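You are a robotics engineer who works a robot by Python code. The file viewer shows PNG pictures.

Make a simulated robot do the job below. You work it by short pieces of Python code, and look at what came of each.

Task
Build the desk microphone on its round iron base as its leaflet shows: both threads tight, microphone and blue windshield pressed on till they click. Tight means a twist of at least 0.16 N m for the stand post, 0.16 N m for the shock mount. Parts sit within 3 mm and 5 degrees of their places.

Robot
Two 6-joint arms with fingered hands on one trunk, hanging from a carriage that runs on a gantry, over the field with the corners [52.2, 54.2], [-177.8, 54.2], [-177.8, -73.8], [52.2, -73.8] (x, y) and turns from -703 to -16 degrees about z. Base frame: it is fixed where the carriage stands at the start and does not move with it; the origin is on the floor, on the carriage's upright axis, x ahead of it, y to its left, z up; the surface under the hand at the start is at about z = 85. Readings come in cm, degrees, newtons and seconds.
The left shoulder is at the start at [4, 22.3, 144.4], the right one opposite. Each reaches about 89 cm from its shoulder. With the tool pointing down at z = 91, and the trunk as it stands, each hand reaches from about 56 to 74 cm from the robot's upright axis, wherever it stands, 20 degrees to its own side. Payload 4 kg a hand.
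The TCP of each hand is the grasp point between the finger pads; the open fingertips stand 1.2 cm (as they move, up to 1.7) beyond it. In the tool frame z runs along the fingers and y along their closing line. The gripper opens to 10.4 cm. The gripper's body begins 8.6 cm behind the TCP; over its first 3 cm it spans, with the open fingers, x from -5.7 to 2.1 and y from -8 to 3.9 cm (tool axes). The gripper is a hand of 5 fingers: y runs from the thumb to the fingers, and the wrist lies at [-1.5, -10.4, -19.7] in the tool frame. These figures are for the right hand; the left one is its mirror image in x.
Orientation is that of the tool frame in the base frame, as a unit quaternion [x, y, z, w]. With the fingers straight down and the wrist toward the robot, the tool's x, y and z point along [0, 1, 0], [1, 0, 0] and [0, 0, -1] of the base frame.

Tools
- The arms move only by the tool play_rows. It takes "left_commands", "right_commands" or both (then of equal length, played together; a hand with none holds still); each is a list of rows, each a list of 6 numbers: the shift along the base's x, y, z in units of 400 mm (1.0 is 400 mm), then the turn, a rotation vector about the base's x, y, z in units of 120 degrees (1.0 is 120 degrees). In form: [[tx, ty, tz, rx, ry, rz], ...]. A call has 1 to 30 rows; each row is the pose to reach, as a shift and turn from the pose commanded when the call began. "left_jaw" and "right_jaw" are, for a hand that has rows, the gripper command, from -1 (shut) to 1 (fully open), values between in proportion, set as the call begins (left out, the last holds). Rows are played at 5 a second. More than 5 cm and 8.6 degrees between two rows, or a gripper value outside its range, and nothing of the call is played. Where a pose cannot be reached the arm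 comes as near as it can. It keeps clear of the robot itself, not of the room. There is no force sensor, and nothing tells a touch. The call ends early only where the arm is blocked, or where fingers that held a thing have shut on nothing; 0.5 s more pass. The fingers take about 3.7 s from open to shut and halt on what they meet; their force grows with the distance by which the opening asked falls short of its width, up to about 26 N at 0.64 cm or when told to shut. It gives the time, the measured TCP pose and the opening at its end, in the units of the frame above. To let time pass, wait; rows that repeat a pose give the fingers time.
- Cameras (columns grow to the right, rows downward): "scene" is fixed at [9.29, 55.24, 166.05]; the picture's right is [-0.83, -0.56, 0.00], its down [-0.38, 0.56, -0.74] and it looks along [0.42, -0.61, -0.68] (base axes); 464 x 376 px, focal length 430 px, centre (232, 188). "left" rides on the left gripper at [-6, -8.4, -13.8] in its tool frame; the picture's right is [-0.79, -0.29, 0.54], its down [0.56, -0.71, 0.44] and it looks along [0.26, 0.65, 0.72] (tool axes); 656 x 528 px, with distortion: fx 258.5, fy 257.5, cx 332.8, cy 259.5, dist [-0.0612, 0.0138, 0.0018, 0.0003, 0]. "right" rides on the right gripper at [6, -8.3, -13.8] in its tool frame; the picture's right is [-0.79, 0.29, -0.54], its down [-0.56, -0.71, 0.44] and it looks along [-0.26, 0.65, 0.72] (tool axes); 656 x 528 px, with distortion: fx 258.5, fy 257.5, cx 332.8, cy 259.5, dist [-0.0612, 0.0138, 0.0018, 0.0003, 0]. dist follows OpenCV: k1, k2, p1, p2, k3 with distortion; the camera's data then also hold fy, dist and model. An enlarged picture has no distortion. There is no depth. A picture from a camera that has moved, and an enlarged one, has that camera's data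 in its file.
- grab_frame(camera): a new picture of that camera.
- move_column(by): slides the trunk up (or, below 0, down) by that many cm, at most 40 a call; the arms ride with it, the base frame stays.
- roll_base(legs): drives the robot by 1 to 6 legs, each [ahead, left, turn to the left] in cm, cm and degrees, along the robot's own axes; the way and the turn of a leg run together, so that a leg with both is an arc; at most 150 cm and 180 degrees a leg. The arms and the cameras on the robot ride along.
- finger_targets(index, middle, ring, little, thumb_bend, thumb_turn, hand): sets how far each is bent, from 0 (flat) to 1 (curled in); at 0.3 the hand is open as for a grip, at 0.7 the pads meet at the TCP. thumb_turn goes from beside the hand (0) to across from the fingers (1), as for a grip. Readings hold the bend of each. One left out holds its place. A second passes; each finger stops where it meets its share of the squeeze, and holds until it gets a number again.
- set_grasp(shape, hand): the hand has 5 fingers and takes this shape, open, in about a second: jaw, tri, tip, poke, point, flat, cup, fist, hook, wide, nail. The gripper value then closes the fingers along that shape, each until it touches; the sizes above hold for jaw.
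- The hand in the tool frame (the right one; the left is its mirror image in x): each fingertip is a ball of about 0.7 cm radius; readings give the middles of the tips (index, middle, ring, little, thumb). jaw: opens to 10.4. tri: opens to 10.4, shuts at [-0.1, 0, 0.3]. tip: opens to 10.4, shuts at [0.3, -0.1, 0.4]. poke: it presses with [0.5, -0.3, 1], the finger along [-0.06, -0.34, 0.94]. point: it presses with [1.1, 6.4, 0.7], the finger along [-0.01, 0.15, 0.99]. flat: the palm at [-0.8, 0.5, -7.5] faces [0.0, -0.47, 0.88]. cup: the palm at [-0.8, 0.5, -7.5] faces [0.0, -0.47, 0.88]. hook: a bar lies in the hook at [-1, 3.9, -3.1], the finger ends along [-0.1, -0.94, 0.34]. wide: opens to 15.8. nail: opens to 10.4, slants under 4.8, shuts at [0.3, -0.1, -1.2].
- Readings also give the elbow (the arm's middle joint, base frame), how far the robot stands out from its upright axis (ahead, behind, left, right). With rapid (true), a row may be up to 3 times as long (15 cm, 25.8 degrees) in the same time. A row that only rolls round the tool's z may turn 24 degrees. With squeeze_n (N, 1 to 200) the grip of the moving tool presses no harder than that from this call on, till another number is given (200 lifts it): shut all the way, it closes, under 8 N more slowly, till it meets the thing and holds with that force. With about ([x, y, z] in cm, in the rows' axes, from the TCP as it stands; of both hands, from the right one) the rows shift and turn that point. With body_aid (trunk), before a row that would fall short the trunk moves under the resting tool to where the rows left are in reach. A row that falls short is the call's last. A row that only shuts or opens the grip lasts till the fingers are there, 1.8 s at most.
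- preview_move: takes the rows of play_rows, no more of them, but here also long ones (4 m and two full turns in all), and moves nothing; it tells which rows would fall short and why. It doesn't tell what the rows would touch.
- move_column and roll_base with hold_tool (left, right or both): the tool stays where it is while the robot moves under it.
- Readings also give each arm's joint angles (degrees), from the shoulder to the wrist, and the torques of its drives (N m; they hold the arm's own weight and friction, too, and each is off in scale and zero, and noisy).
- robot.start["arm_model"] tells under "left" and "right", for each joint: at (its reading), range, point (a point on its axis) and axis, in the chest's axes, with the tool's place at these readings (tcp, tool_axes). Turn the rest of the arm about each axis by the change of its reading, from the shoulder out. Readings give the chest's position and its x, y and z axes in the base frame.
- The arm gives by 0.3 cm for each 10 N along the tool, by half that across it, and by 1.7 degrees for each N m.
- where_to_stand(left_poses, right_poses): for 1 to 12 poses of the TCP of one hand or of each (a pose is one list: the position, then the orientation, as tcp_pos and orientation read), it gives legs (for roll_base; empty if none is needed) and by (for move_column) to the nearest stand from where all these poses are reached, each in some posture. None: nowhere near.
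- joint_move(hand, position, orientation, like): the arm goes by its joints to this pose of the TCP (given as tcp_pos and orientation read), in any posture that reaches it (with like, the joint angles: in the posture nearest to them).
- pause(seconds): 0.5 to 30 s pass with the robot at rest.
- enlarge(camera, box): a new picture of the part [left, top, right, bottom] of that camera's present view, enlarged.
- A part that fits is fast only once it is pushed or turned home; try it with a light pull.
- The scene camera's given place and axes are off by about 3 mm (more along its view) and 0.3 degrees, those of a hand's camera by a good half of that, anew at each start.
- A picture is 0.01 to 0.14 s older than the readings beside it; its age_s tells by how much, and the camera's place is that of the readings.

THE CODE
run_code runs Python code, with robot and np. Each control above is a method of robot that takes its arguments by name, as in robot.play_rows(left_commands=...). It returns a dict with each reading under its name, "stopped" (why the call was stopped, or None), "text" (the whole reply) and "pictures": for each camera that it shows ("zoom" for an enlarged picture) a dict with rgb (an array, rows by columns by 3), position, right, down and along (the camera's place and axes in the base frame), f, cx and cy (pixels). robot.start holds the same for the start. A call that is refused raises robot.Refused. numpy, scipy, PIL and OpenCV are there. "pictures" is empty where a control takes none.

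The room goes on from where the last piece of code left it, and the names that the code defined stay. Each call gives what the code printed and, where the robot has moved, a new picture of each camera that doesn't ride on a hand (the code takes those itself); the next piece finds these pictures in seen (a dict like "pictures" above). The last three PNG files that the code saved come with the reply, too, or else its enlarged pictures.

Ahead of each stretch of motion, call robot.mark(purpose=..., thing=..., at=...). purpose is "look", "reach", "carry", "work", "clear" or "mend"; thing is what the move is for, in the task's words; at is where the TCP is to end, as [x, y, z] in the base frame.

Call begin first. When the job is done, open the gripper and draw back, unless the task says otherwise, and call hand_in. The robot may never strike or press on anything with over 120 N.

Request:
begin()

```text
The code runs in /workdir/runs/start0.
time: 0.0
left_tcp_pos: [59.52, 18.37, 105.75]
left_orientation: [0.707, 0.707, 0.0, 0.001]
left_gripper_width: 10.36
left_shape: jaw
left_bend: [0.3, 0.3, 0.3, 0.3, 0.3, 0.98]
left_fingertips: [[-1.09, 5.85, 0.33], [1.01, 5.83, 0.42], [3.1, 5.92, -0.04], [5.44, 5.51, -1.78], [0.0, -5.91, 0.12]]
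left_joint angles: [23.2, -13.9, 0.0, 92.4, -13.7, -78.5, -0.6]
left_joint torques: [16.42, -5.53, -0.62, 6.59, -0.84, 0.81, -0.23]
left_elbow: [19.87, 13.97, 114.77]
right_tcp_pos: [50.48, -36.26, 109.19]
right_orientation: [0.707, 0.707, 0.0, -0.001]
right_gripper_width: 10.4
right_shape: jaw
right_bend: [0.3, 0.3, 0.3, 0.3, 0.3, 0.98]
right_fingertips: [[1.08, 5.75, 0.35], [-1.03, 5.88, 0.34], [-3.04, 5.86, -0.04], [-5.49, 5.45, -1.79], [-0.01, -5.88, 0.26]]
right_joint angles: [9.5, 23.2, 0.0, 116.0, 20.5, -86.7, 9.9]
right_joint torques: [10.42, 8.31, -0.15, 6.13, -0.92, 0.77, 0.06]
right_elbow: [12.3, -36.08, 113.92]
trunk travel left (down, up): [-61.7, 18.3]
robot x, y, heading: [-0.07, -0.19, 0.1]
stands out: [67.1, 9.4, 29.0, 42.6]
chest position: [0.12, -0.09, 144.38]
chest axes: [[1.0, 0.0, 0.0], [0.0, 1.0, 0.0], [0.0, 0.0, 1.0]]
at 0 s; pictures: scene
```

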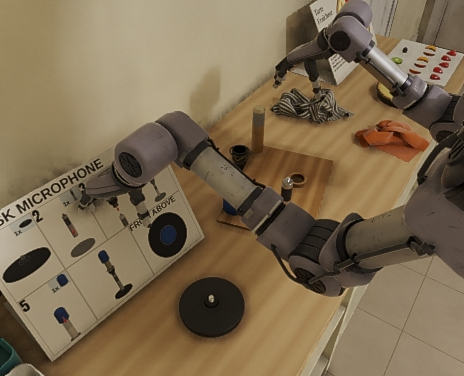

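```python
from PIL import Image
import json
def sv(p,name,scale=1):
    im=Image.fromarray(np.asarray(p['rgb']).astype(np.uint8))
    if scale!=1: im=im.resize((int(im.width*scale),int(im.height*scale)),Image.LANCZOS)
    im.save(name)
print(robot.start.keys())
print(robot.start['arm_model'])
r=robot.grab_frame(camera='left'); L0=r['pictures']['left']; sv(L0,'l0.png',1.5)
print({k:v for k,v in L0.items() if k!='rgb'})
r=robot.grab_frame(camera='right'); R0=r['pictures']['right']; sv(R0,'r0.png',1.5)
r=robot.enlarge(camera='scene',box=[0,140,220,370]); sv(r['pictures']['zoom'],'z0.png')
print(r['pictures']['zoom']['rgb'].shape, r['text'])
```

```text
dict_keys(['stopped', 'text', 'time', 'left_tcp_pos', 'left_orientation', 'left_gripper_width', 'left_shape', 'left_bend', 'left_fingertips', 'left_joint angles', 'left_joint torques', 'left_elbow', 'right_tcp_pos', 'right_orientation', 'right_gripper_width', 'right_shape', 'right_bend', 'right_fingertips', 'right_joint angles', 'right_joint torques', 'right_elbow', 'trunk travel left (down, up)', 'robot x, y, heading', 'stands out', 'chest position', 'chest axes', 'pictures', 'arm_model'])
{'left': {'at': [23.17, -13.89, 0.0, 92.4, -13.73, -78.49, -0.62], 'range': [[-66.0, 170.0], [-23.0, 147.0], [0.0, 0.0], [2.0, 144.0], [-164.0, 164.0], [-115.0, 115.0], [-172.0, 172.0]], 'point': [[4.0, 15.24, 0.0], [4.0, 22.3, 0.0], [7.94, 19.82, -9.21], [19.92, 14.04, -29.52], [30.12, 13.41, -27.92], [49.02, 19.88, -18.92], [52.33, 19.88, -23.31]], 'axis': [[0.0, -1.0, 0.0], [0.9194, 0.0, 0.3934], [0.0, 0.0, 0.0], [-0.0944, -0.9708, 0.2207], [-0.9025, -0.0101, -0.4305], [0.008, -0.9999, 0.0066], [-0.602, 0.0005, 0.7985]], 'slides': [False, False, False, False, False, False, False], 'tcp': [59.47, 18.37, -38.64], 'tool_axes': [[0.0006, 1.0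, -0.0001], [1.0, -0.0006, 0.0002], [0.0002, -0.0001, -1.0]]}, 'right': {'at': [9.51, 23.23, 0.0, 115.96, 20.51, -86.67, 9.93], 'range': [[-66.0, 170.0], [-23.0, 147.0], [0.0, 0.0], [2.0, 144.0], [-164.0, 164.0], [-115.0, 115.0], [-172.0, 172.0]], 'point': [[4.0, -15.23, 0.0], [4.0, -22.3, 0.0], [5.57, -26.37, -9.35], [12.21, -35.87, -30.69], [22.04, -35.24, -27.55], [40.13, -37.78, -15.44], [43.44, -37.78, -19.83]], 'axis': [[0.0, -1.0, 0.0], [-0.9863, 0.0, -0.1652], [0.0, 0.0, 0.0], [-0.0652, -0.9189, 0.389], [0.8203, 0.1726, 0.5453], [0.138, -0.9849, 0.1042], [0.6017, -0.0002, -0.7987]], 'slides': [False, False, False, False, False, False, False], 'tcp': [50.57, -36.28, -35.17], 'tool_axes': [[-0.0002, 1.0, -0.0004], [1.0, 0.0002, -0.0001], [-0.0001, -0.0004, -1.0]]}}
{'position': array([ 51.12,  12.29, 119.56]), 'right': array([-0.2897, -0.7881, -0.543 ]), 'down': array([-0.7053,  0.5594, -0.4355]), 'along': array([ 0.647 ,  0.2568, -0.7179]), 'f': 258.5, 'cx': 332.8, 'cy': 259.5, 'fy': 257.5, 'dist': array([-0.0612,  0.0138,  0.0018,  0.0003,  0.    ]), 'model': 'radial', 'age_s': 0.029}
(376, 464, 3) 1.63 times; it has an f, cx and cy of its own
at 0 s; pictures: l0.png, r0.png, z0.png
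```

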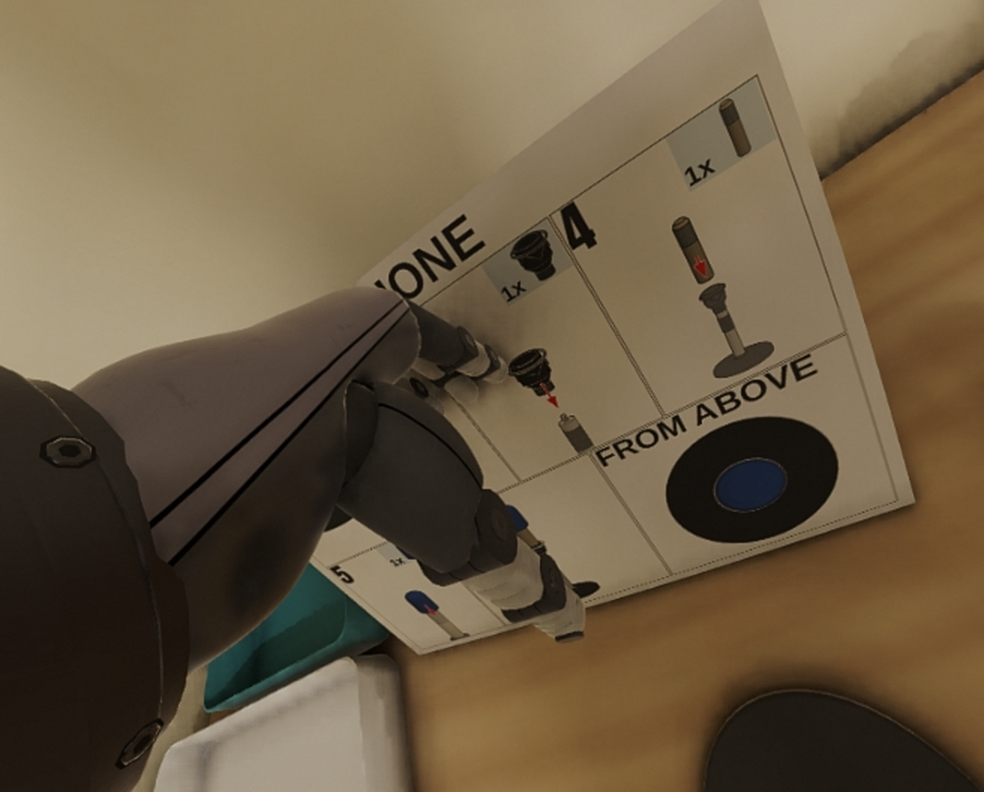

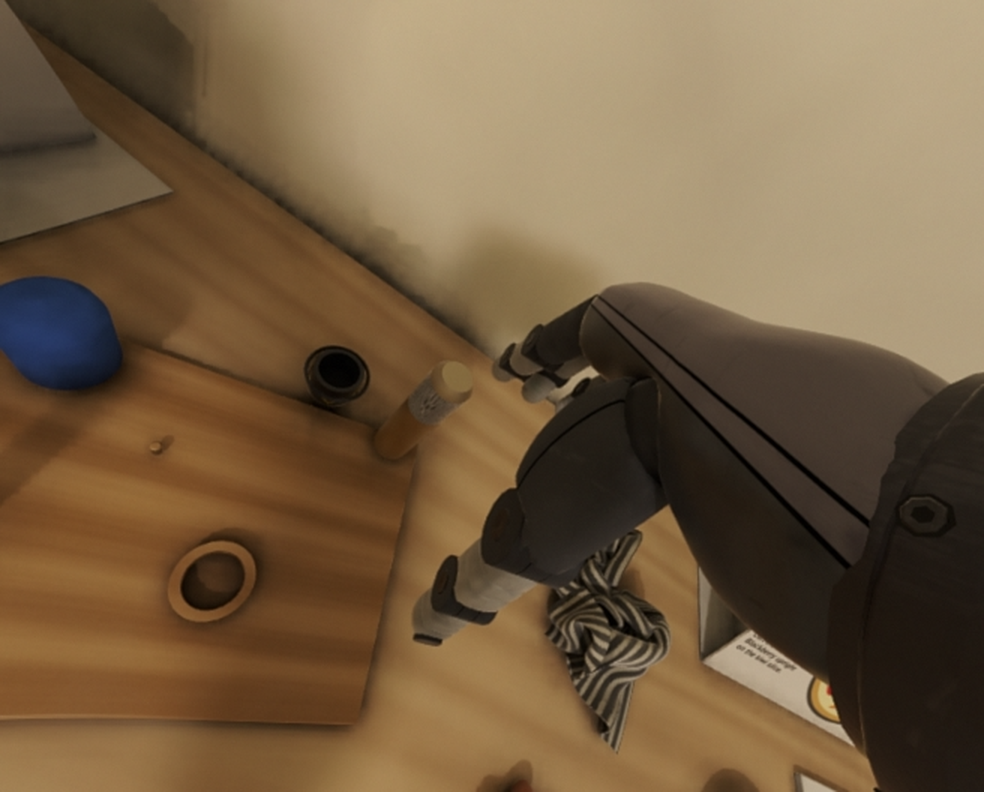

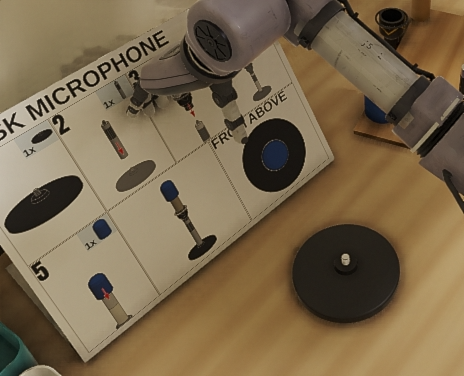

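```python
def zoom(cam,box,name=None,scale=2):
    p=robot.enlarge(camera=cam,box=[int(b) for b in box])['pictures']['zoom']
    if name: sv(p,name,scale)
    return p
def mosaic(ps,name,cols=2,scale=1.3):
    ims=[Image.fromarray(np.asarray(p['rgb']).astype(np.uint8)) for p in ps]
    w=max(i.width for i in ims);h=max(i.height for i in ims)
    rows=(len(ims)+cols-1)//cols
    M=Image.new('RGB',(w*cols,h*rows))
    for k,i in enumerate(ims): M.paste(i,((k%cols)*w,(k//cols)*h))
    M=M.resize((int(M.width*scale),int(M.height*scale)),Image.LANCZOS);M.save(name)
ps=[zoom('scene',b) for b in ([0,205,100,290],[35,195,115,265],[30,265,120,345],[75,235,155,305])]
mosaic(ps,'a.png')
zB=zoom('scene',[200,95,350,235],'b.png',2.2)
zC=zoom('scene',[170,270,254,342],'c.png',2)
```

```text
at 0 s; pictures: a.png, b.png, c.png
```

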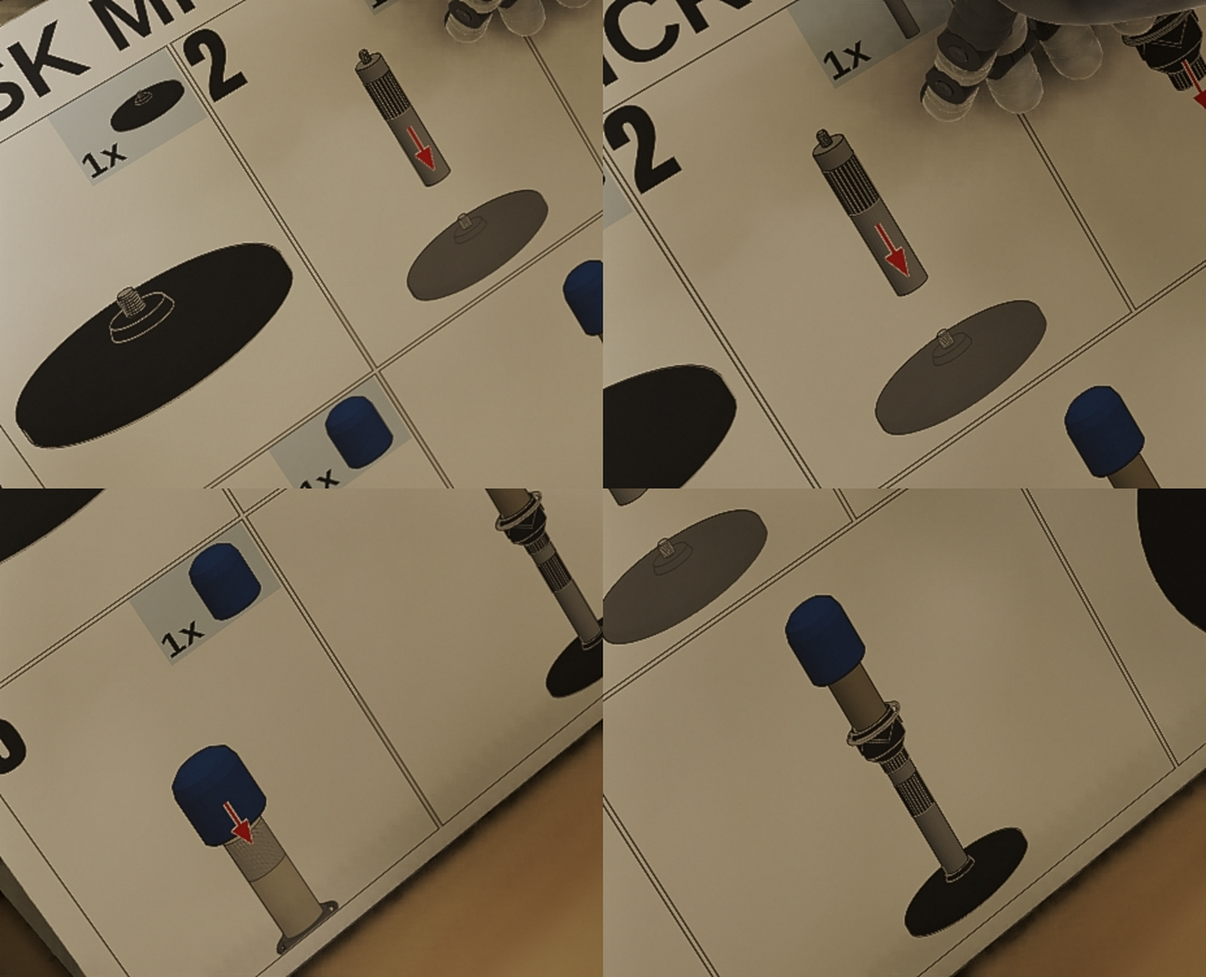

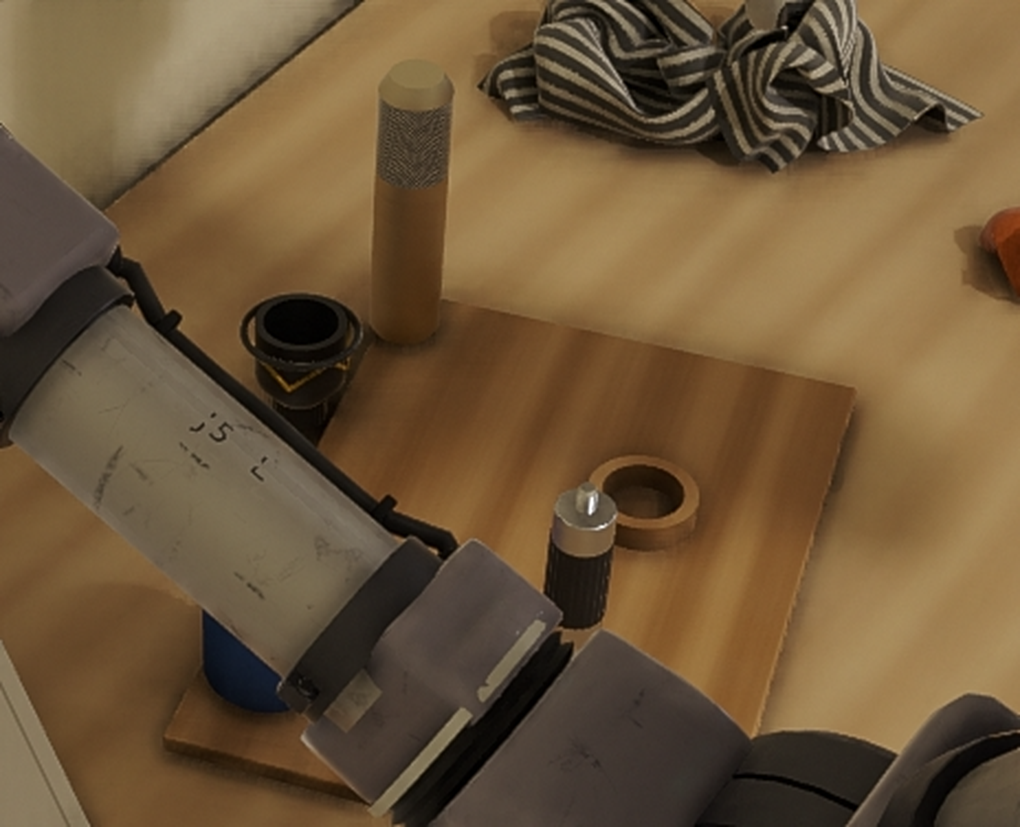

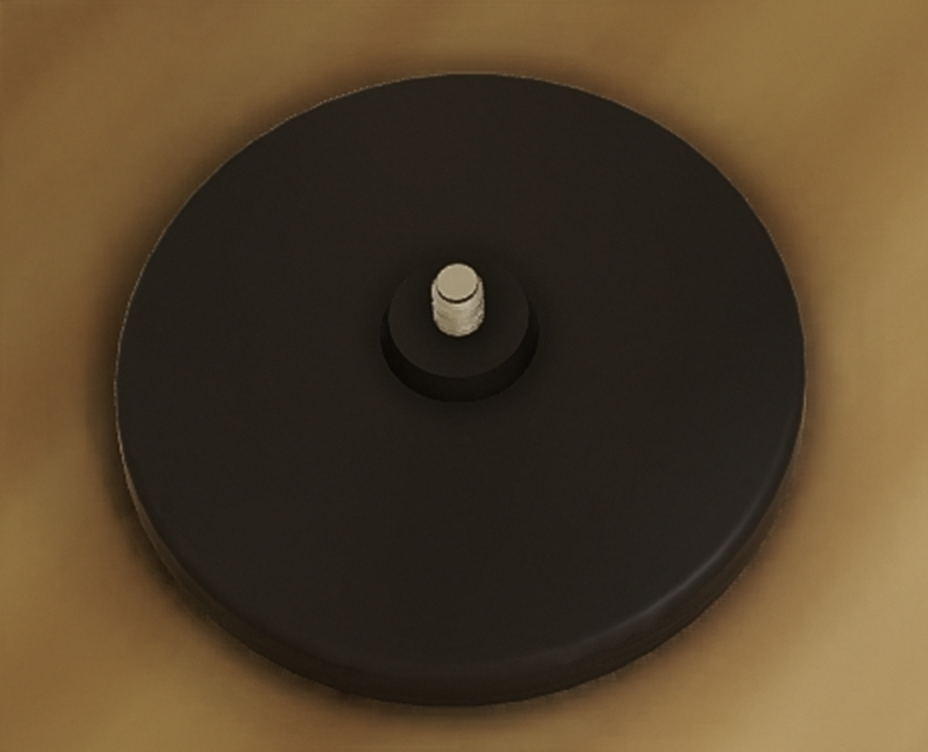

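```python
Z={}
Z['s_mic']=zoom('scene',[222,100,299,162])
Z['s_mount']=zoom('scene',[205,125,282,187])
Z['s_post']=zoom('scene',[250,160,327,222])
Z['s_ws']=zoom('scene',[195,175,272,237])
mosaic([Z[k] for k in ('s_mic','s_mount','s_post','s_ws')],'a.png',scale=1.5)
Z['r_mic']=zoom('right',[190,215,330,327],'b.png',1.5)
Z['r_ws']=zoom('right',[0,160,190,313],'c.png',1.5)
for k in Z: print(k,Z[k]['rgb'].shape,{a:b for a,b in Z[k].items() if a!='rgb'})
```

```text
s_mic (376, 464, 3) {'position': array([  9.29,  55.24, 166.05]), 'right': array([-0.8256, -0.5642,  0.    ]), 'down': array([-0.3814,  0.5582, -0.7369]), 'along': array([ 0.4157, -0.6084, -0.676 ]), 'f': 2590.2, 'cx': 60.3, 'cy': 531.5, 'age_s': 0.034}
s_mount (376, 464, 3) {'position': array([  9.29,  55.24, 166.05]), 'right': array([-0.8256, -0.5642,  0.    ]), 'down': array([-0.3814,  0.5582, -0.7369]), 'along': array([ 0.4157, -0.6084, -0.676 ]), 'f': 2590.2, 'cx': 162.7, 'cy': 380.8, 'age_s': 0.034}
s_post (376, 464, 3) {'position': array([  9.29,  55.24, 166.05]), 'right': array([-0.8256, -0.5642,  0.    ]), 'down': array([-0.3814,  0.5582, -0.7369]), 'along': array([ 0.4157, -0.6084, -0.676 ]), 'f': 2590.2, 'cx': -108.5, 'cy': 169.9, 'age_s': 0.034}
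s_ws (376, 464, 3) {'position': array([  9.29,  55.24, 166.05]), 'right': array([-0.8256, -0.5642,  0.    ]), 'down': array([-0.3814,  0.5582, -0.7369]), 'along': array([ 0.4157, -0.6084, -0.676 ]), 'f': 2590.2, 'cx': 223.0, 'cy': 79.5, 'age_s': 0.034}
r_mic (527, 656, 3) {'position': array([ 42.22, -30.09, 123.1 ]), 'right': array([ 0.2896, -0.7878,  0.5436]), 'down': array([-0.7054, -0.5596, -0.4351]), 'along': array([ 0.647 , -0.2575, -0.7178]), 'f': 1185.3, 'cx': 668.8, 'cy': 210.3, 'age_s': 0.04}
r_ws (527, 656, 3) {'position': array([ 42.22, -30.09, 123.1 ]), 'right': array([ 0.2896, -0.7878,  0.5436]), 'down': array([-0.7054, -0.5596, -0.4351]), 'along': array([ 0.647 , -0.2575, -0.7178]), 'f': 798.5, 'cx': 1105.8, 'cy': 343.7, 'age_s': 0.04}
at 0 s; pictures: a.png, b.png, c.png
```

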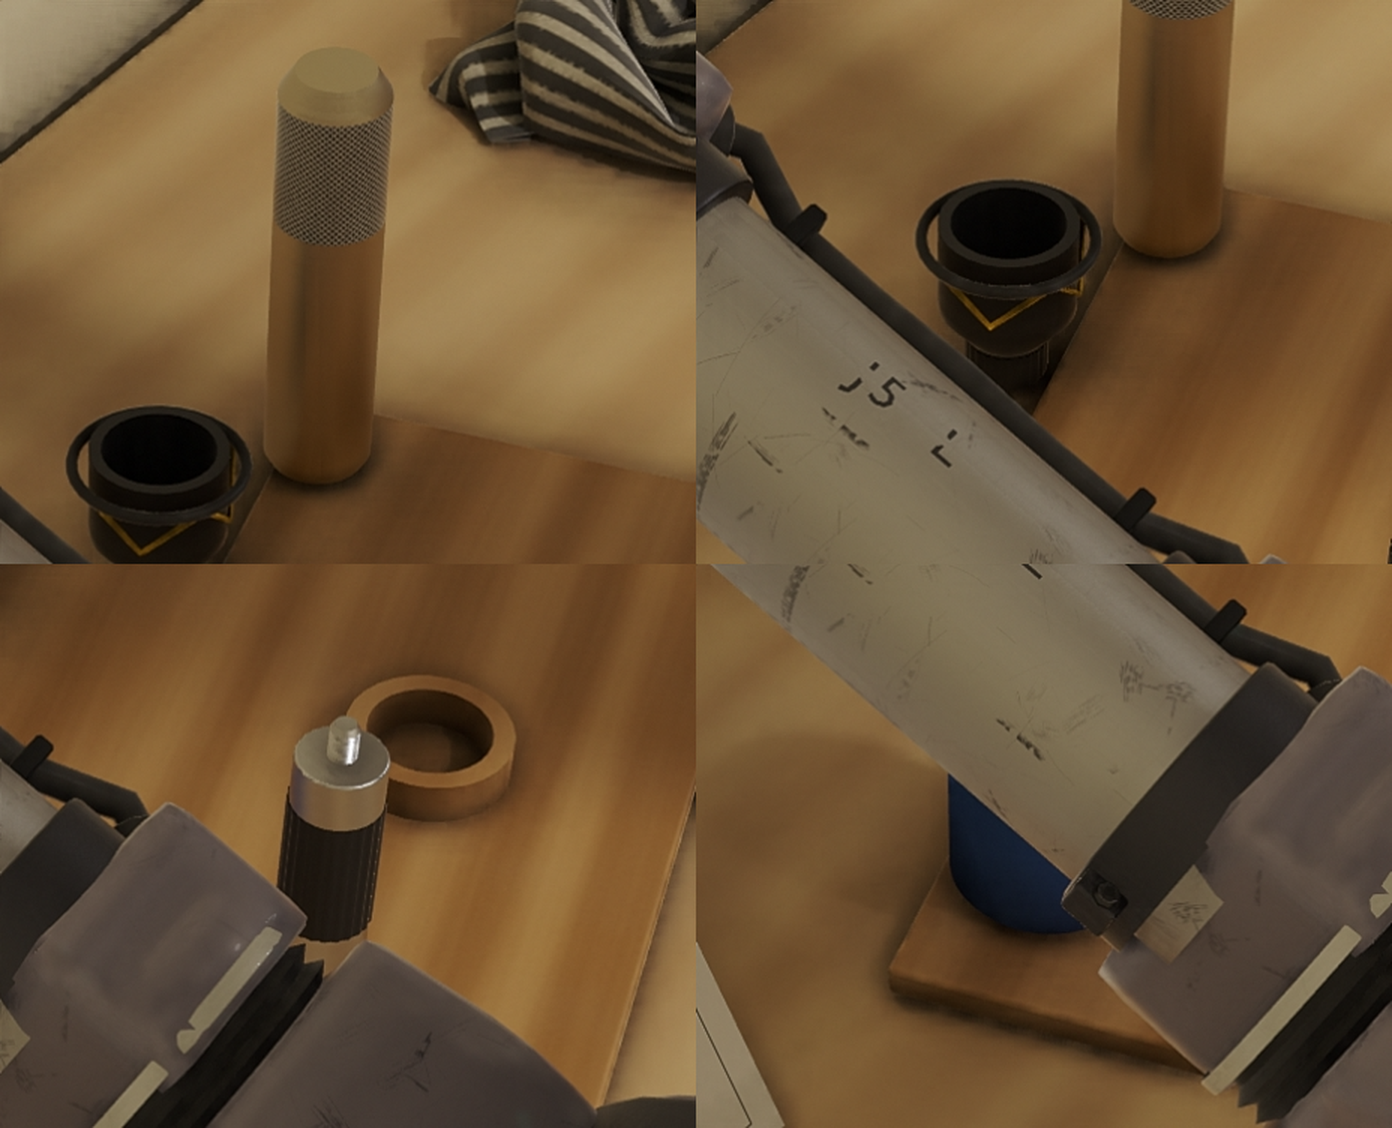

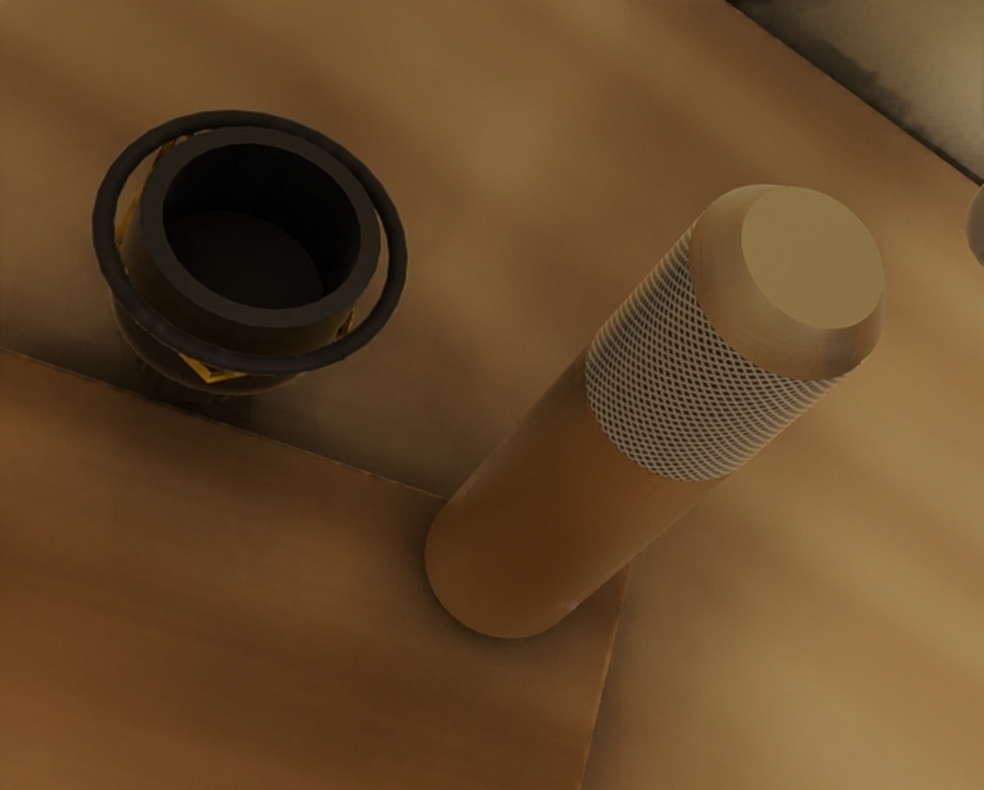

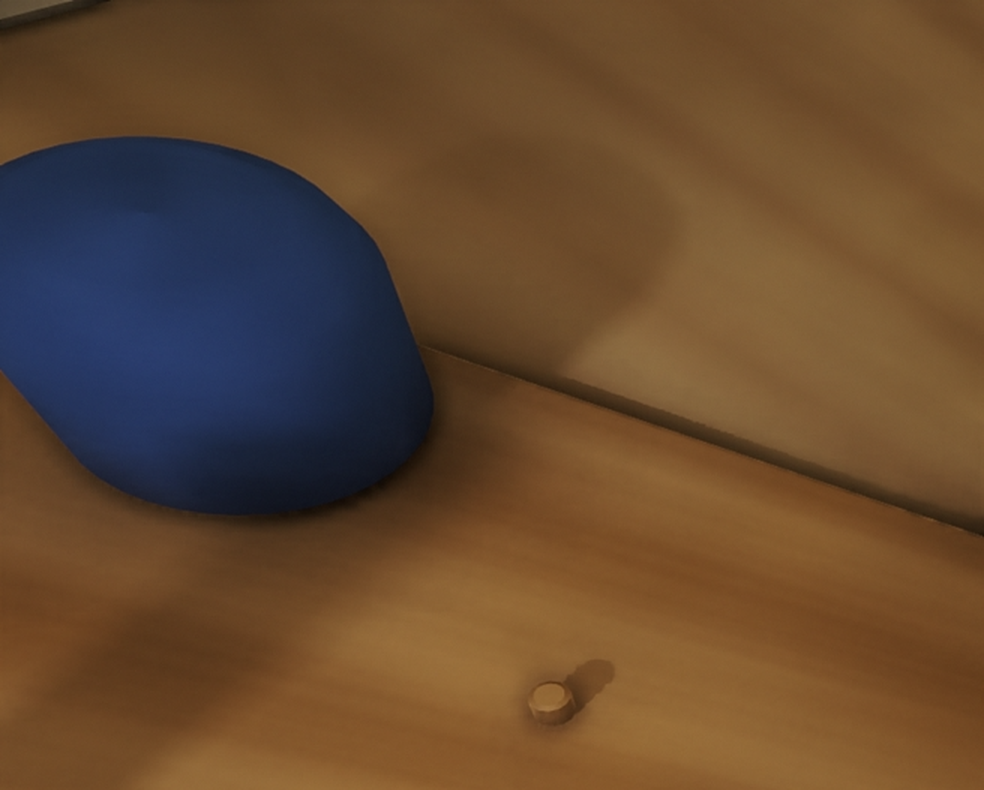

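```python
import cv2
from scipy.spatial.transform import Rotation as Rot
from scipy.optimize import least_squares
def ray(p,u,v):
    if p.get('dist') is not None:
        K=np.array([[p['f'],0,p['cx']],[0,p.get('fy',p['f']),p['cy']],[0,0,1]])
        x,y=cv2.undistortPoints(np.array([[[u,v]]],float),K,np.array(p['dist']))[0,0]
    else: x=(u-p['cx'])/p['f'];y=(v-p['cy'])/p['f']
    d=x*np.array(p['right'])+y*np.array(p['down'])+np.array(p['along'])
    return np.array(p['position'],float),d/np.linalg.norm(d)
def onz(p,u,v,z):
    o,d=ray(p,u,v);return o+d*(z-o[2])/d[2]
def tri(*rays):
    A=np.zeros((3,3));b=np.zeros(3)
    for o,d in rays:
        M=np.eye(3)-np.outer(d,d);A+=M;b+=M@o
    x=np.linalg.solve(A,b)
    return x,[float(np.linalg.norm(np.cross(x-o,d))) for o,d in rays]
def proj(p,X):
    X=np.atleast_2d(X)-np.array(p['position'])
    x=X@np.array(p['right']);y=X@np.array(p['down']);z=X@np.array(p['along'])
    x=x/z;y=y/z
    if p.get('dist') is not None:
        k1,k2,p1,p2,k3=p['dist'];r2=x*x+y*y;c=1+k1*r2+k2*r2*r2
        x,y=x*c+2*p1*x*y+p2*(r2+2*x*x),y*c+p1*(r2+2*y*y)+2*p2*x*y
    return np.stack([p['f']*x+p['cx'],p.get('fy',p['f'])*y+p['cy']],1)
np.set_printoptions(precision=3,suppress=True,linewidth=150)
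S0=robot.start['pictures']['scene']
print('mic top',tri(ray(Z['s_mic'],337/1.5,70/1.5),ray(Z['r_mic'],812/1.5,257/1.5)))
print('mount top',tri(ray(Z['s_mic'],159/1.5,450/1.5),ray(Z['r_mic'],261/1.5,226/1.5)))
print('ring top',tri(ray(Z['s_post'],431/1.5,(730-564)/1.5),ray(R0,212/1.5,581/1.5)))
print('board corner',tri(ray(zB,856/2.2,388/2.2),ray(R0,359/1.5,723/1.5)))
print('board corner left',onz(Z['s_ws'],(890-696)/1.5,(975-564)/1.5,86))
for z in (85,86,87,88,89,90): print(z,'stud top',onz(zC,457/2,283/2,z),'base c',onz(zC,461/2,372/2,z))
for z in (98,100,102,104): print(z,'post top',onz(Z['s_post'],345/1.5,(724-564)/1.5,z))
for z in (91,92,93,94): print(z,'ws top',onz(Z['r_ws'],145/1.5,213/1.5,z))
print('ws bottom near scene',onz(Z['s_ws'],(1040-696)/1.5,(933-564)/1.5,86))
print('wall',onz(R0,500/1.5,360/1.5,85),onz(R0,200/1.5,152/1.5,85),onz(L0,900/1.5,128/1.5,85))
print('leaflet bottom',onz(L0,915/1.5,502/1.5,85),onz(S0,205,238,85),onz(S0,53,361,85))
print('table edge',onz(S0,310,376,85),onz(S0,400,200,85))
```

```text
mic top (array([ 61.128, -34.588, 101.214]), [0.42272942249959755, 0.422729422499608])
mount top (array([ 62.186, -26.586,  91.138]), [0.4415621791927568, 0.44156217919276697])
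ring top (array([ 44.106, -28.356,  88.259]), [0.39765181566813, 0.39765181566811403])
board corner (array([ 39.82 , -42.644,  87.003]), [0.32907257191567435, 0.32907257191567124])
board corner left [54.925 -4.533 86.   ]
85 stud top [42.966 13.955 85.   ] base c [41.64  15.617 85.   ]
86 stud top [42.551 14.464 86.   ] base c [41.24  16.106 86.   ]
87 stud top [42.135 14.973 87.   ] base c [40.841 16.595 87.   ]
88 stud top [41.72  15.483 88.   ] base c [40.442 17.084 88.   ]
89 stud top [41.304 15.992 89.   ] base c [40.043 17.573 89.   ]
90 stud top [40.889 16.501 90.   ] base c [39.644 18.062 90.   ]
98 post top [ 42.086 -16.714  98.   ]
100 post top [ 41.122 -14.599 100.   ]
102 post top [ 40.158 -12.484 102.   ]
104 post top [ 39.194 -10.37  104.   ]
91 ws top [53.603 -8.288 91.   ]
92 ws top [53.249 -8.967 92.   ]
93 ws top [52.894 -9.647 93.   ]
94 ws top [ 52.539 -10.326  94.   ]
ws bottom near scene [52.356 -8.269 86.   ]
wall [ 81.287 -42.167  85.   ] [79.978  2.414 85.   ] [ 80.09  -23.001  85.   ]
leaflet bottom [53.509  1.299 85.   ] [54.319  1.185 85.   ] [59.791 42.845 85.   ]
table edge [17.331 17.357 85.   ] [ 18.871 -39.397  85.   ]
at 0 s; pictures: none, as the robot has not moved
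```

```python
AM=robot.start['arm_model']
def fk(side,q,allpts=False):
    m=AM[side];R=np.eye(3);t=np.zeros(3);pts=[]
    for i in range(7):
        a=np.array(m['axis'][i]);p=np.array(m['point'][i])
        pts.append(R@p+t)
        if np.linalg.norm(a)<.5: continue
        Ri=Rot.from_rotvec(a/np.linalg.norm(a)*np.radians(q[i]-m['at'][i])).as_matrix()
        t=t+R@(p-Ri@p);R=R@Ri
    P=R@np.array(m['tcp'])+t;T=R@np.array(m['tool_axes']).T
    return (P,T,pts) if allpts else (P,T)
IDX=[0,1,3,4,5,6]
def fkJ(side,q):
    m=AM[side];R=np.eye(3);t=np.zeros(3);ax=[];ps=[]
    for i in IDX:
        a=np.array(m['axis'][i]);a=a/np.linalg.norm(a);p=np.array(m['point'][i])
        ax.append(R@a);ps.append(R@p+t)
        Ri=cv2.Rodrigues(a*np.radians(q[i]-m['at'][i]))[0]
        t=t+R@(p-Ri@p);R=R@Ri
    P=R@np.array(m['tcp'])+t;T=R@np.array(m['tool_axes']).T
    ax=np.array(ax);ps=np.array(ps)
    J=np.vstack([np.cross(ax,P-ps).T,ax.T*20])
    return P,T,J
def ik(side,P,T,q0,margin=2):
    q=np.array(q0,float);rg=np.array(AM[side]['range'])
    lo=rg[:,0]+margin;hi=rg[:,1]-margin;lo[2]=hi[2]=0
    for it in range(40):
        p,t,J=fkJ(side,q)
        e=np.r_[P-p,20*Rot.from_matrix(T@t.T).as_rotvec()]
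        if np.linalg.norm(e)<0.02: break
        dq=np.degrees(np.linalg.solve(J.T@J+0.5*np.eye(6),J.T@e))
        dq*=min(1,20/np.abs(dq).max())
        q[IDX]+=dq;q=np.clip(q,lo,hi)
    return q,np.linalg.norm(e)
DOWN=np.array([[0,1,0],[1,0,0],[0,0,-1.]]).T
def Rz(a): return Rot.from_euler('z',a,degrees=True).as_matrix()
def yawrange(side,Pc):
    q0,e=ik(side,Pc,DOWN,AM[side]['at'])
    y0=0
    if e>0.1:
        y0=45 if side=='right' else -45
        q0,e=ik(side,Pc,Rz(y0)@DOWN,AM[side]['at'])
        if e>0.1: return None
    out=[]
    for s in (-1,1):
        q=q0.copy();y=y0
        while abs(y)<300:
            qn,e=ik(side,Pc,Rz(y+s*8)@DOWN,q)
            if e>0.1: break
            q=qn;y+=s*8
        out.append(y)
    return out
for dz in (-45,-53,-62):
    print('dz',dz)
    for x in (30,36,42,50,58):
        print(x,[(y,yawrange('right',np.array([x,y,dz]))) for y in (-40,-30,-20,-10,0,10,16)])
```

```text
dz -45
30 [(-40, [-104, 0]), (-30, [-112, 112]), (-20, [13, 93]), (-10, None), (0, None), (10, None), (16, None)]
36 [(-40, [-104, 112]), (-30, [-112, 104]), (-20, [5, 93]), (-10, None), (0, None), (10, None), (16, None)]
42 [(-40, [-104, 104]), (-30, [-112, 104]), (-20, [0, 88]), (-10, None), (0, None), (10, None), (16, None)]
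50 [(-40, [-120, 104]), (-30, [-112, 96]), (-20, [-24, 96]), (-10, [37, 101]), (0, None), (10, None), (16, None)]
58 [(-40, [-128, 80]), (-30, [-136, 104]), (-20, [-128, 120]), (-10, [21, 125]), (0, None), (10, None), (16, None)]
dz -53
30 [(-40, [-120, 128]), (-30, [-128, 120]), (-20, [0, 104]), (-10, None), (0, None), (10, None), (16, None)]
36 [(-40, [-128, 120]), (-30, [-128, 112]), (-20, [-8, 104]), (-10, None), (0, None), (10, None), (16, None)]
42 [(-40, [-136, 120]), (-30, [-128, 112]), (-20, [-24, 112]), (-10, [37, 117]), (0, None), (10, None), (16, None)]
50 [(-40, [-160, 104]), (-30, [-168, 160]), (-20, [-152, 176]), (-10, [21, 157]), (0, None), (10, None), (16, None)]
58 [(-40, [-104, 56]), (-30, [-112, 80]), (-20, [-104, 96]), (-10, [0, 96]), (0, None), (10, None), (16, None)]
dz -62
30 [(-40, [-168, 152]), (-30, [-160, 136]), (-20, [-40, 136]), (-10, [37, 165]), (0, None), (10, None), (16, None)]
36 [(-40, [-176, 160]), (-30, [-168, 152]), (-20, [-56, 160]), (-10, [29, 181]), (0, None), (10, None), (16, None)]
42 [(-40, [-168, 112]), (-30, [-160, 160]), (-20, [-152, 176]), (-10, [21, 189]), (0, None), (10, None), (16, None)]
50 [(-40, [-112, 64]), (-30, [-120, 88]), (-20, [-112, 104]), (-10, [-8, 104]), (0, None), (10, None), (16, None)]
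58 [(-40, [-72, 24]), (-30, [-72, 48]), (-20, [-64, 64]), (-10, [-48, 64]), (0, [29, 53]), (10, None), (16, None)]
at 0 s; pictures: none, as the robot has not moved
```

```python
print('leaflet top right corner: ray', [onz(L0,757/1.5,-20/1.5,z) for z in (100,105,110)])
print('panel corner',tri(ray(L0,664/1.5,416/1.5),ray(S0,140,211)))
def rel(P,st):
    return Rz(-st[3])@(np.array(P)-np.array(st[:3]))
def okyaws(side,P,st,ys=range(-120,121,30)):
    Pc=rel(P,st);o=[]
    for y in ys:
        q,e=ik(side,Pc,Rz(y-st[3])@DOWN,AM[side]['at'])
        if e<0.1:o.append(y)
    return o
import time
for side,st in (('right',(0,5,152,45)),('right',(5,-5,152,60)),('right',(0,0,152,55)),('right',(10,-12,152,75)),('left',(0,-28,152,0)),('left',(5,-38,152,0)),('left',(10,-45,152,10))):
    print(side,st)
    for n,P in (('post',(40.5,-13.5,97)),('mount',(62,-26.6,89)),('mic',(61,-34.6,98)),('ws',(53,-10,90))):
        print('  ',n,rel(P,st),okyaws(side,P,st))
    for z in (99,106,124):
        print('   base',z,rel((41.3,16,z),st),yawrange(side,rel((41.3,16,z),st)))
```

```text
leaflet top right corner: ray [array([ 91.182, -18.088, 100.   ]), array([ 80.941, -10.322, 105.   ]), array([ 70.7  ,  -2.557, 110.   ])]
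panel corner (array([62.288, 11.774, 98.411]), [0.9666014867811852, 0.9666014867811769])
right (0, 5, 152, 45)
   post [ 15.556 -41.719 -55.   ] [-90, -60, -30, 0, 30]
   mount [ 21.496 -66.185 -63.   ] [-120, -90, -60, -30, 0, 30, 60]
   mic [ 15.132 -71.135 -54.   ] [-120, -90, -60, -30, 60]
   ws [ 26.87  -48.083 -62.   ] [-120, -90, -60, -30, 0, 30, 60, 90, 120]
   base 99 [ 36.982 -21.425 -53.   ] [-24, 104]
   base 106 [ 36.982 -21.425 -46.   ] [-8, 96]
   base 124 [ 36.982 -21.425 -28.   ] None
right (5, -5, 152, 60)
   post [ 10.389 -34.994 -55.   ] [-60, -30, 0]
   mount [  9.794 -60.163 -63.   ] [-90, -60, -30, 0, 60, 90]
   mic [  2.366 -63.297 -54.   ] [120]
   ws [ 19.67  -44.069 -62.   ] [-90, -60, -30, 0, 30, 60, 90, 120]
   base 99 [ 36.337 -20.937 -53.   ] [-16, 104]
   base 106 [ 36.337 -20.937 -46.   ] [0, 96]
   base 124 [ 36.337 -20.937 -28.   ] None
right (0, 0, 152, 55)
   post [ 12.171 -40.919 -55.   ] [-60, -30, 0, 120]
   mount [ 13.772 -66.045 -63.   ] [-120, -90, -60, -30, 0, 30, 60]
   mic [  6.646 -69.814 -54.   ] [-120, -90, 90]
   ws [ 22.208 -49.151 -62.   ] [-120, -90, -60, -30, 0, 30, 60, 90, 120]
   base 99 [ 36.795 -24.654 -53.   ] [-64, 112]
   base 106 [ 36.795 -24.654 -46.   ] [-24, 96]
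   base 124 [ 36.795 -24.654 -28.   ] None
right (10, -12, 152, 75)
   post [  6.445 -29.849 -55.   ] [-60, -30, 0]
   mount [ -0.644 -54.007 -63.   ] [-120, -60, -30, 0, 90, 120]
   mic [ -8.63  -55.112 -54.   ] []
   ws [ 13.061 -41.017 -62.   ] [-120, -90, -60, -30, 0, 30, 60, 90, 120]
   base 99 [ 35.147 -22.987 -53.   ] [-32, 112]
   base 106 [ 35.147 -22.987 -46.   ] [-8, 96]
   base 124 [ 35.147 -22.987 -28.   ] None
left (0, -28, 152, 0)
   post [ 40.5  14.5 -55. ] [-120, -90, -60, -30]
   mount [ 62.    1.4 -63. ] []
   mic [ 61.   -6.6 -54. ] []
   ws [ 53.  18. -62.] [-90, -60, -30, 0, 30, 60, 90]
   base 99 [ 41.3  44.  -53. ] [-120, 136]
   base 106 [ 41.3  44.  -46. ] [-104, 112]
   base 124 [ 41.3  44.  -28. ] None
left (5, -38, 152, 0)
   post [ 35.5  24.5 -55. ] [-90, -60, -30, 0, 30, 60, 90, 120]
   mount [ 57.   11.4 -63. ] [-60, -30, 0, 30]
   mic [ 56.    3.4 -54. ] [-90, -60]
   ws [ 48.  28. -62.] [-90, -60, -30, 0, 30, 60, 90, 120]
   base 99 [ 36.3  54.  -53. ] [-128, 152]
   base 106 [ 36.3  54.  -46. ] [-24, 120]
   base 124 [ 36.3  54.  -28. ] None
left (10, -45, 152, 10)
   post [ 35.507  25.725 -55.   ] [-90, -60, -30, 0, 30, 60, 90, 120]
   mount [ 54.405   9.091 -63.   ] [-60, -30, 0, 30]
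   mic [ 52.031   1.386 -54.   ] [-90, -60]
   ws [ 48.424  27.001 -62.   ] [-90, -60, -30, 0, 30, 60, 90, 120]
   base 99 [ 41.417  54.638 -53.   ] [-88, 176]
   base 106 [ 41.417  54.638 -46.   ] [-104, 128]
   base 124 [ 41.417  54.638 -28.   ] None
at 0 s; pictures: none, as the robot has not moved
```

```python
V={}
def capture(name,cam,n=4,region=None):
    W,H=(464,376) if cam=='scene' else (656,528)
    r=robot.grab_frame(camera=cam);p=r['pictures'][cam]
    tiles=[];w=W/n*1.08;h=H/n*1.08
    for i in range(n):
        for j in range(n):
            x0=(W-w)*i/(n-1);y0=(H-h)*j/(n-1)
            if region is not None and (x0>region[2] or x0+w<region[0] or y0>region[3] or y0+h<region[1]): continue
            tiles.append(zoom(cam,[x0,y0,x0+w,y0+h]))
    V[name]=dict(cam=cam,p=p,tiles=tiles,r={k:v for k,v in r.items() if k!='pictures'})
    return V[name]
def addzoom(name,X,k=6):
    v=V[name];cam=v['cam'];W,H=(464,376) if cam=='scene' else (656,528)
    u=proj(v['p'],X)[0];w=W/k;h=H/k
    x0=np.clip(u[0]-w/2,0,W-w);y0=np.clip(u[1]-h/2,0,H-h)
    v['tiles'].append(zoom(cam,[x0,y0,x0+w,y0+h]))
def virt(name,X,span,size=450,gamma=0.75):
    v=V[name];o=np.array(v['p']['position']);a=np.array(X,float)-o;D=np.linalg.norm(a);a/=D
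    rt=np.cross(a,[0,0,1.]);rt/=np.linalg.norm(rt);dn=np.cross(a,rt)
    f=size*D/span;c=size/2
    uu,vv=np.meshgrid(np.arange(size)+.5,np.arange(size)+.5)
    pts=o+(a+((uu-c)/f)[...,None]*rt+((vv-c)/f)[...,None]*dn).reshape(-1,3)
    out=np.zeros((size,size,3),np.uint8)
    for t in [v['p']]+v['tiles']:
        uv=(proj(t,pts-o+np.array(t['position']))-0.5).reshape(size,size,2).astype(np.float32);im=np.asarray(t['rgb']).astype(np.uint8)
        m=(uv[...,0]>1)&(uv[...,1]>1)&(uv[...,0]<im.shape[1]-2)&(uv[...,1]<im.shape[0]-2)
        if m.any(): out[m]=cv2.remap(im,uv[...,0],uv[...,1],cv2.INTER_CUBIC)[m]
    out=(255*(out/255.)**gamma).astype(np.uint8)
    return dict(rgb=out,position=o,right=rt,down=dn,along=a,f=f,cx=c,cy=c,view=name)
t0=time.time()
capture('L0','left');capture('R0','right');capture('S0','scene',6,[0,90,360,376])
print(time.time()-t0, V['L0']['r'].keys())
print(np.array([np.r_[t['position'],t['along']] for t in V['L0']['tiles']]).std(0))
ps=[virt('L0',(54,1.2,85),8),virt('S0',(54,1.2,85),8),virt('L0',(60,43,85),10),virt('S0',(60,43,85),10),virt('L0',(62.3,11.8,98.4),8),virt('S0',(62.3,11.8,98.4),8)]
mosaic(ps,'a.png',3,1)
```

```text
29.653164863586426 dict_keys(['stopped', 'text', 'taken'])
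[0. 0. 0. 0. 0. 0.]
at 0 s; pictures: a.png
```

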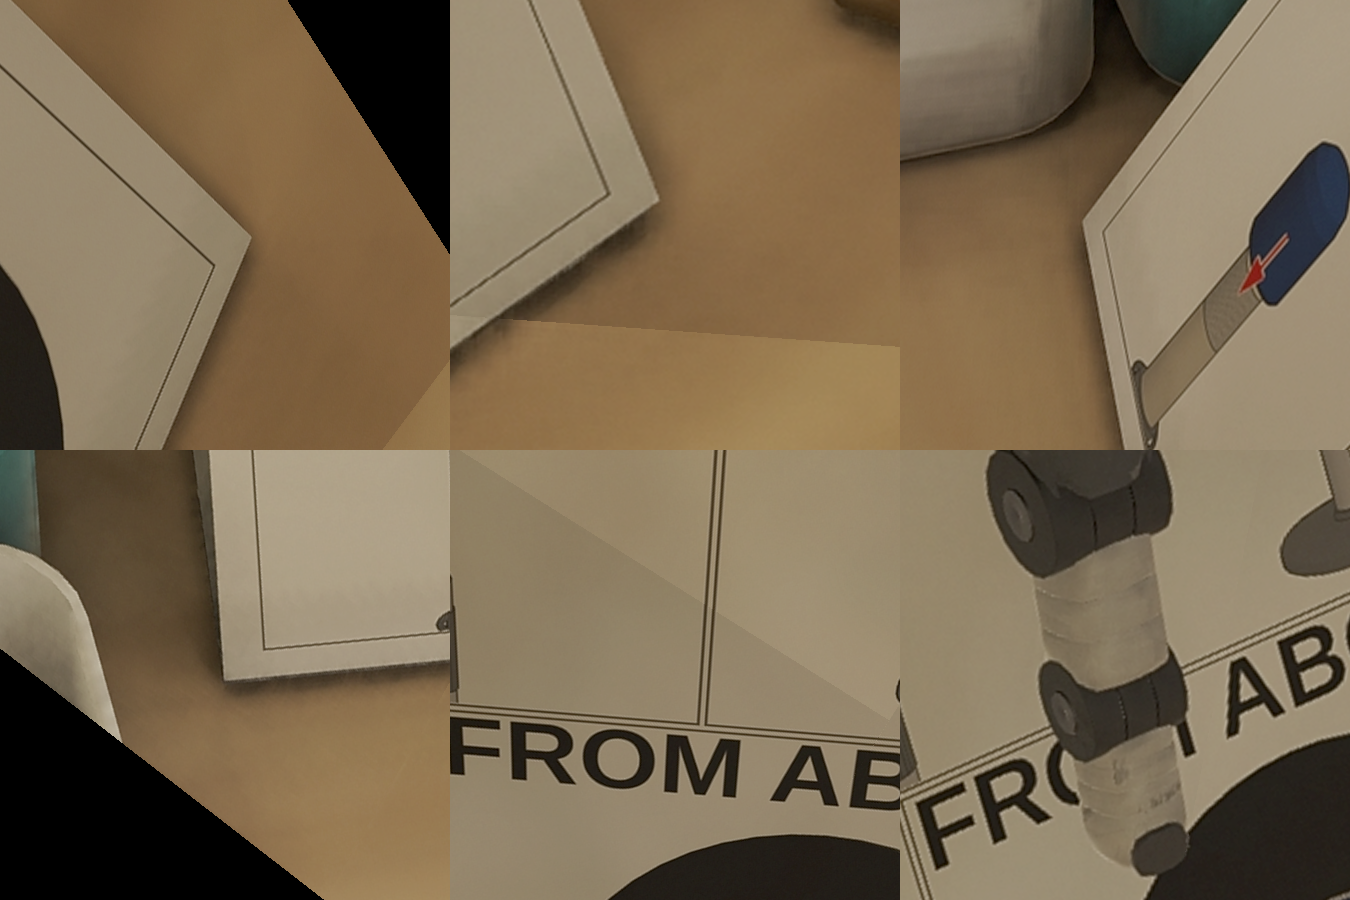

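```python
OBS={}
def obs(p,name,u,v): OBS[(p['view'],name)]=ray(p,u,v)
def pt(name,views=None): return tri(*[r for (v,n),r in OBS.items() if n==name and (views is None or v in views)])
obs(ps[0],'lfR',214,266);obs(ps[1],'lfR',160,194);obs(ps[2],'lfL',203,231);obs(ps[3],'lfL',264,199);obs(ps[4],'lfM',248,273)
print(pt('lfR'),pt('lfL'))
ps=[virt('L0',(62,16,97),8),virt('S0',(62,16,97),8),virt('L0',(60,1,97),8),virt('S0',(60,1,97),8),virt('L0',(67,0,110),14),virt('S0',(41.3,16,89),6)]
mosaic(ps,'a.png',3,1)
mosaic([virt('L0',(64,15,102),16,600),virt('L0',(63,5,102),16,600)],'b.png',2,1)
```

```text
(array([53.887,  2.856, 87.452]), [0.16446975463226837, 0.16446975463227884]) (array([59.445, 42.122, 86.157]), [0.2587566349485501, 0.2587566349485518])
at 0 s; pictures: a.png, b.png
```

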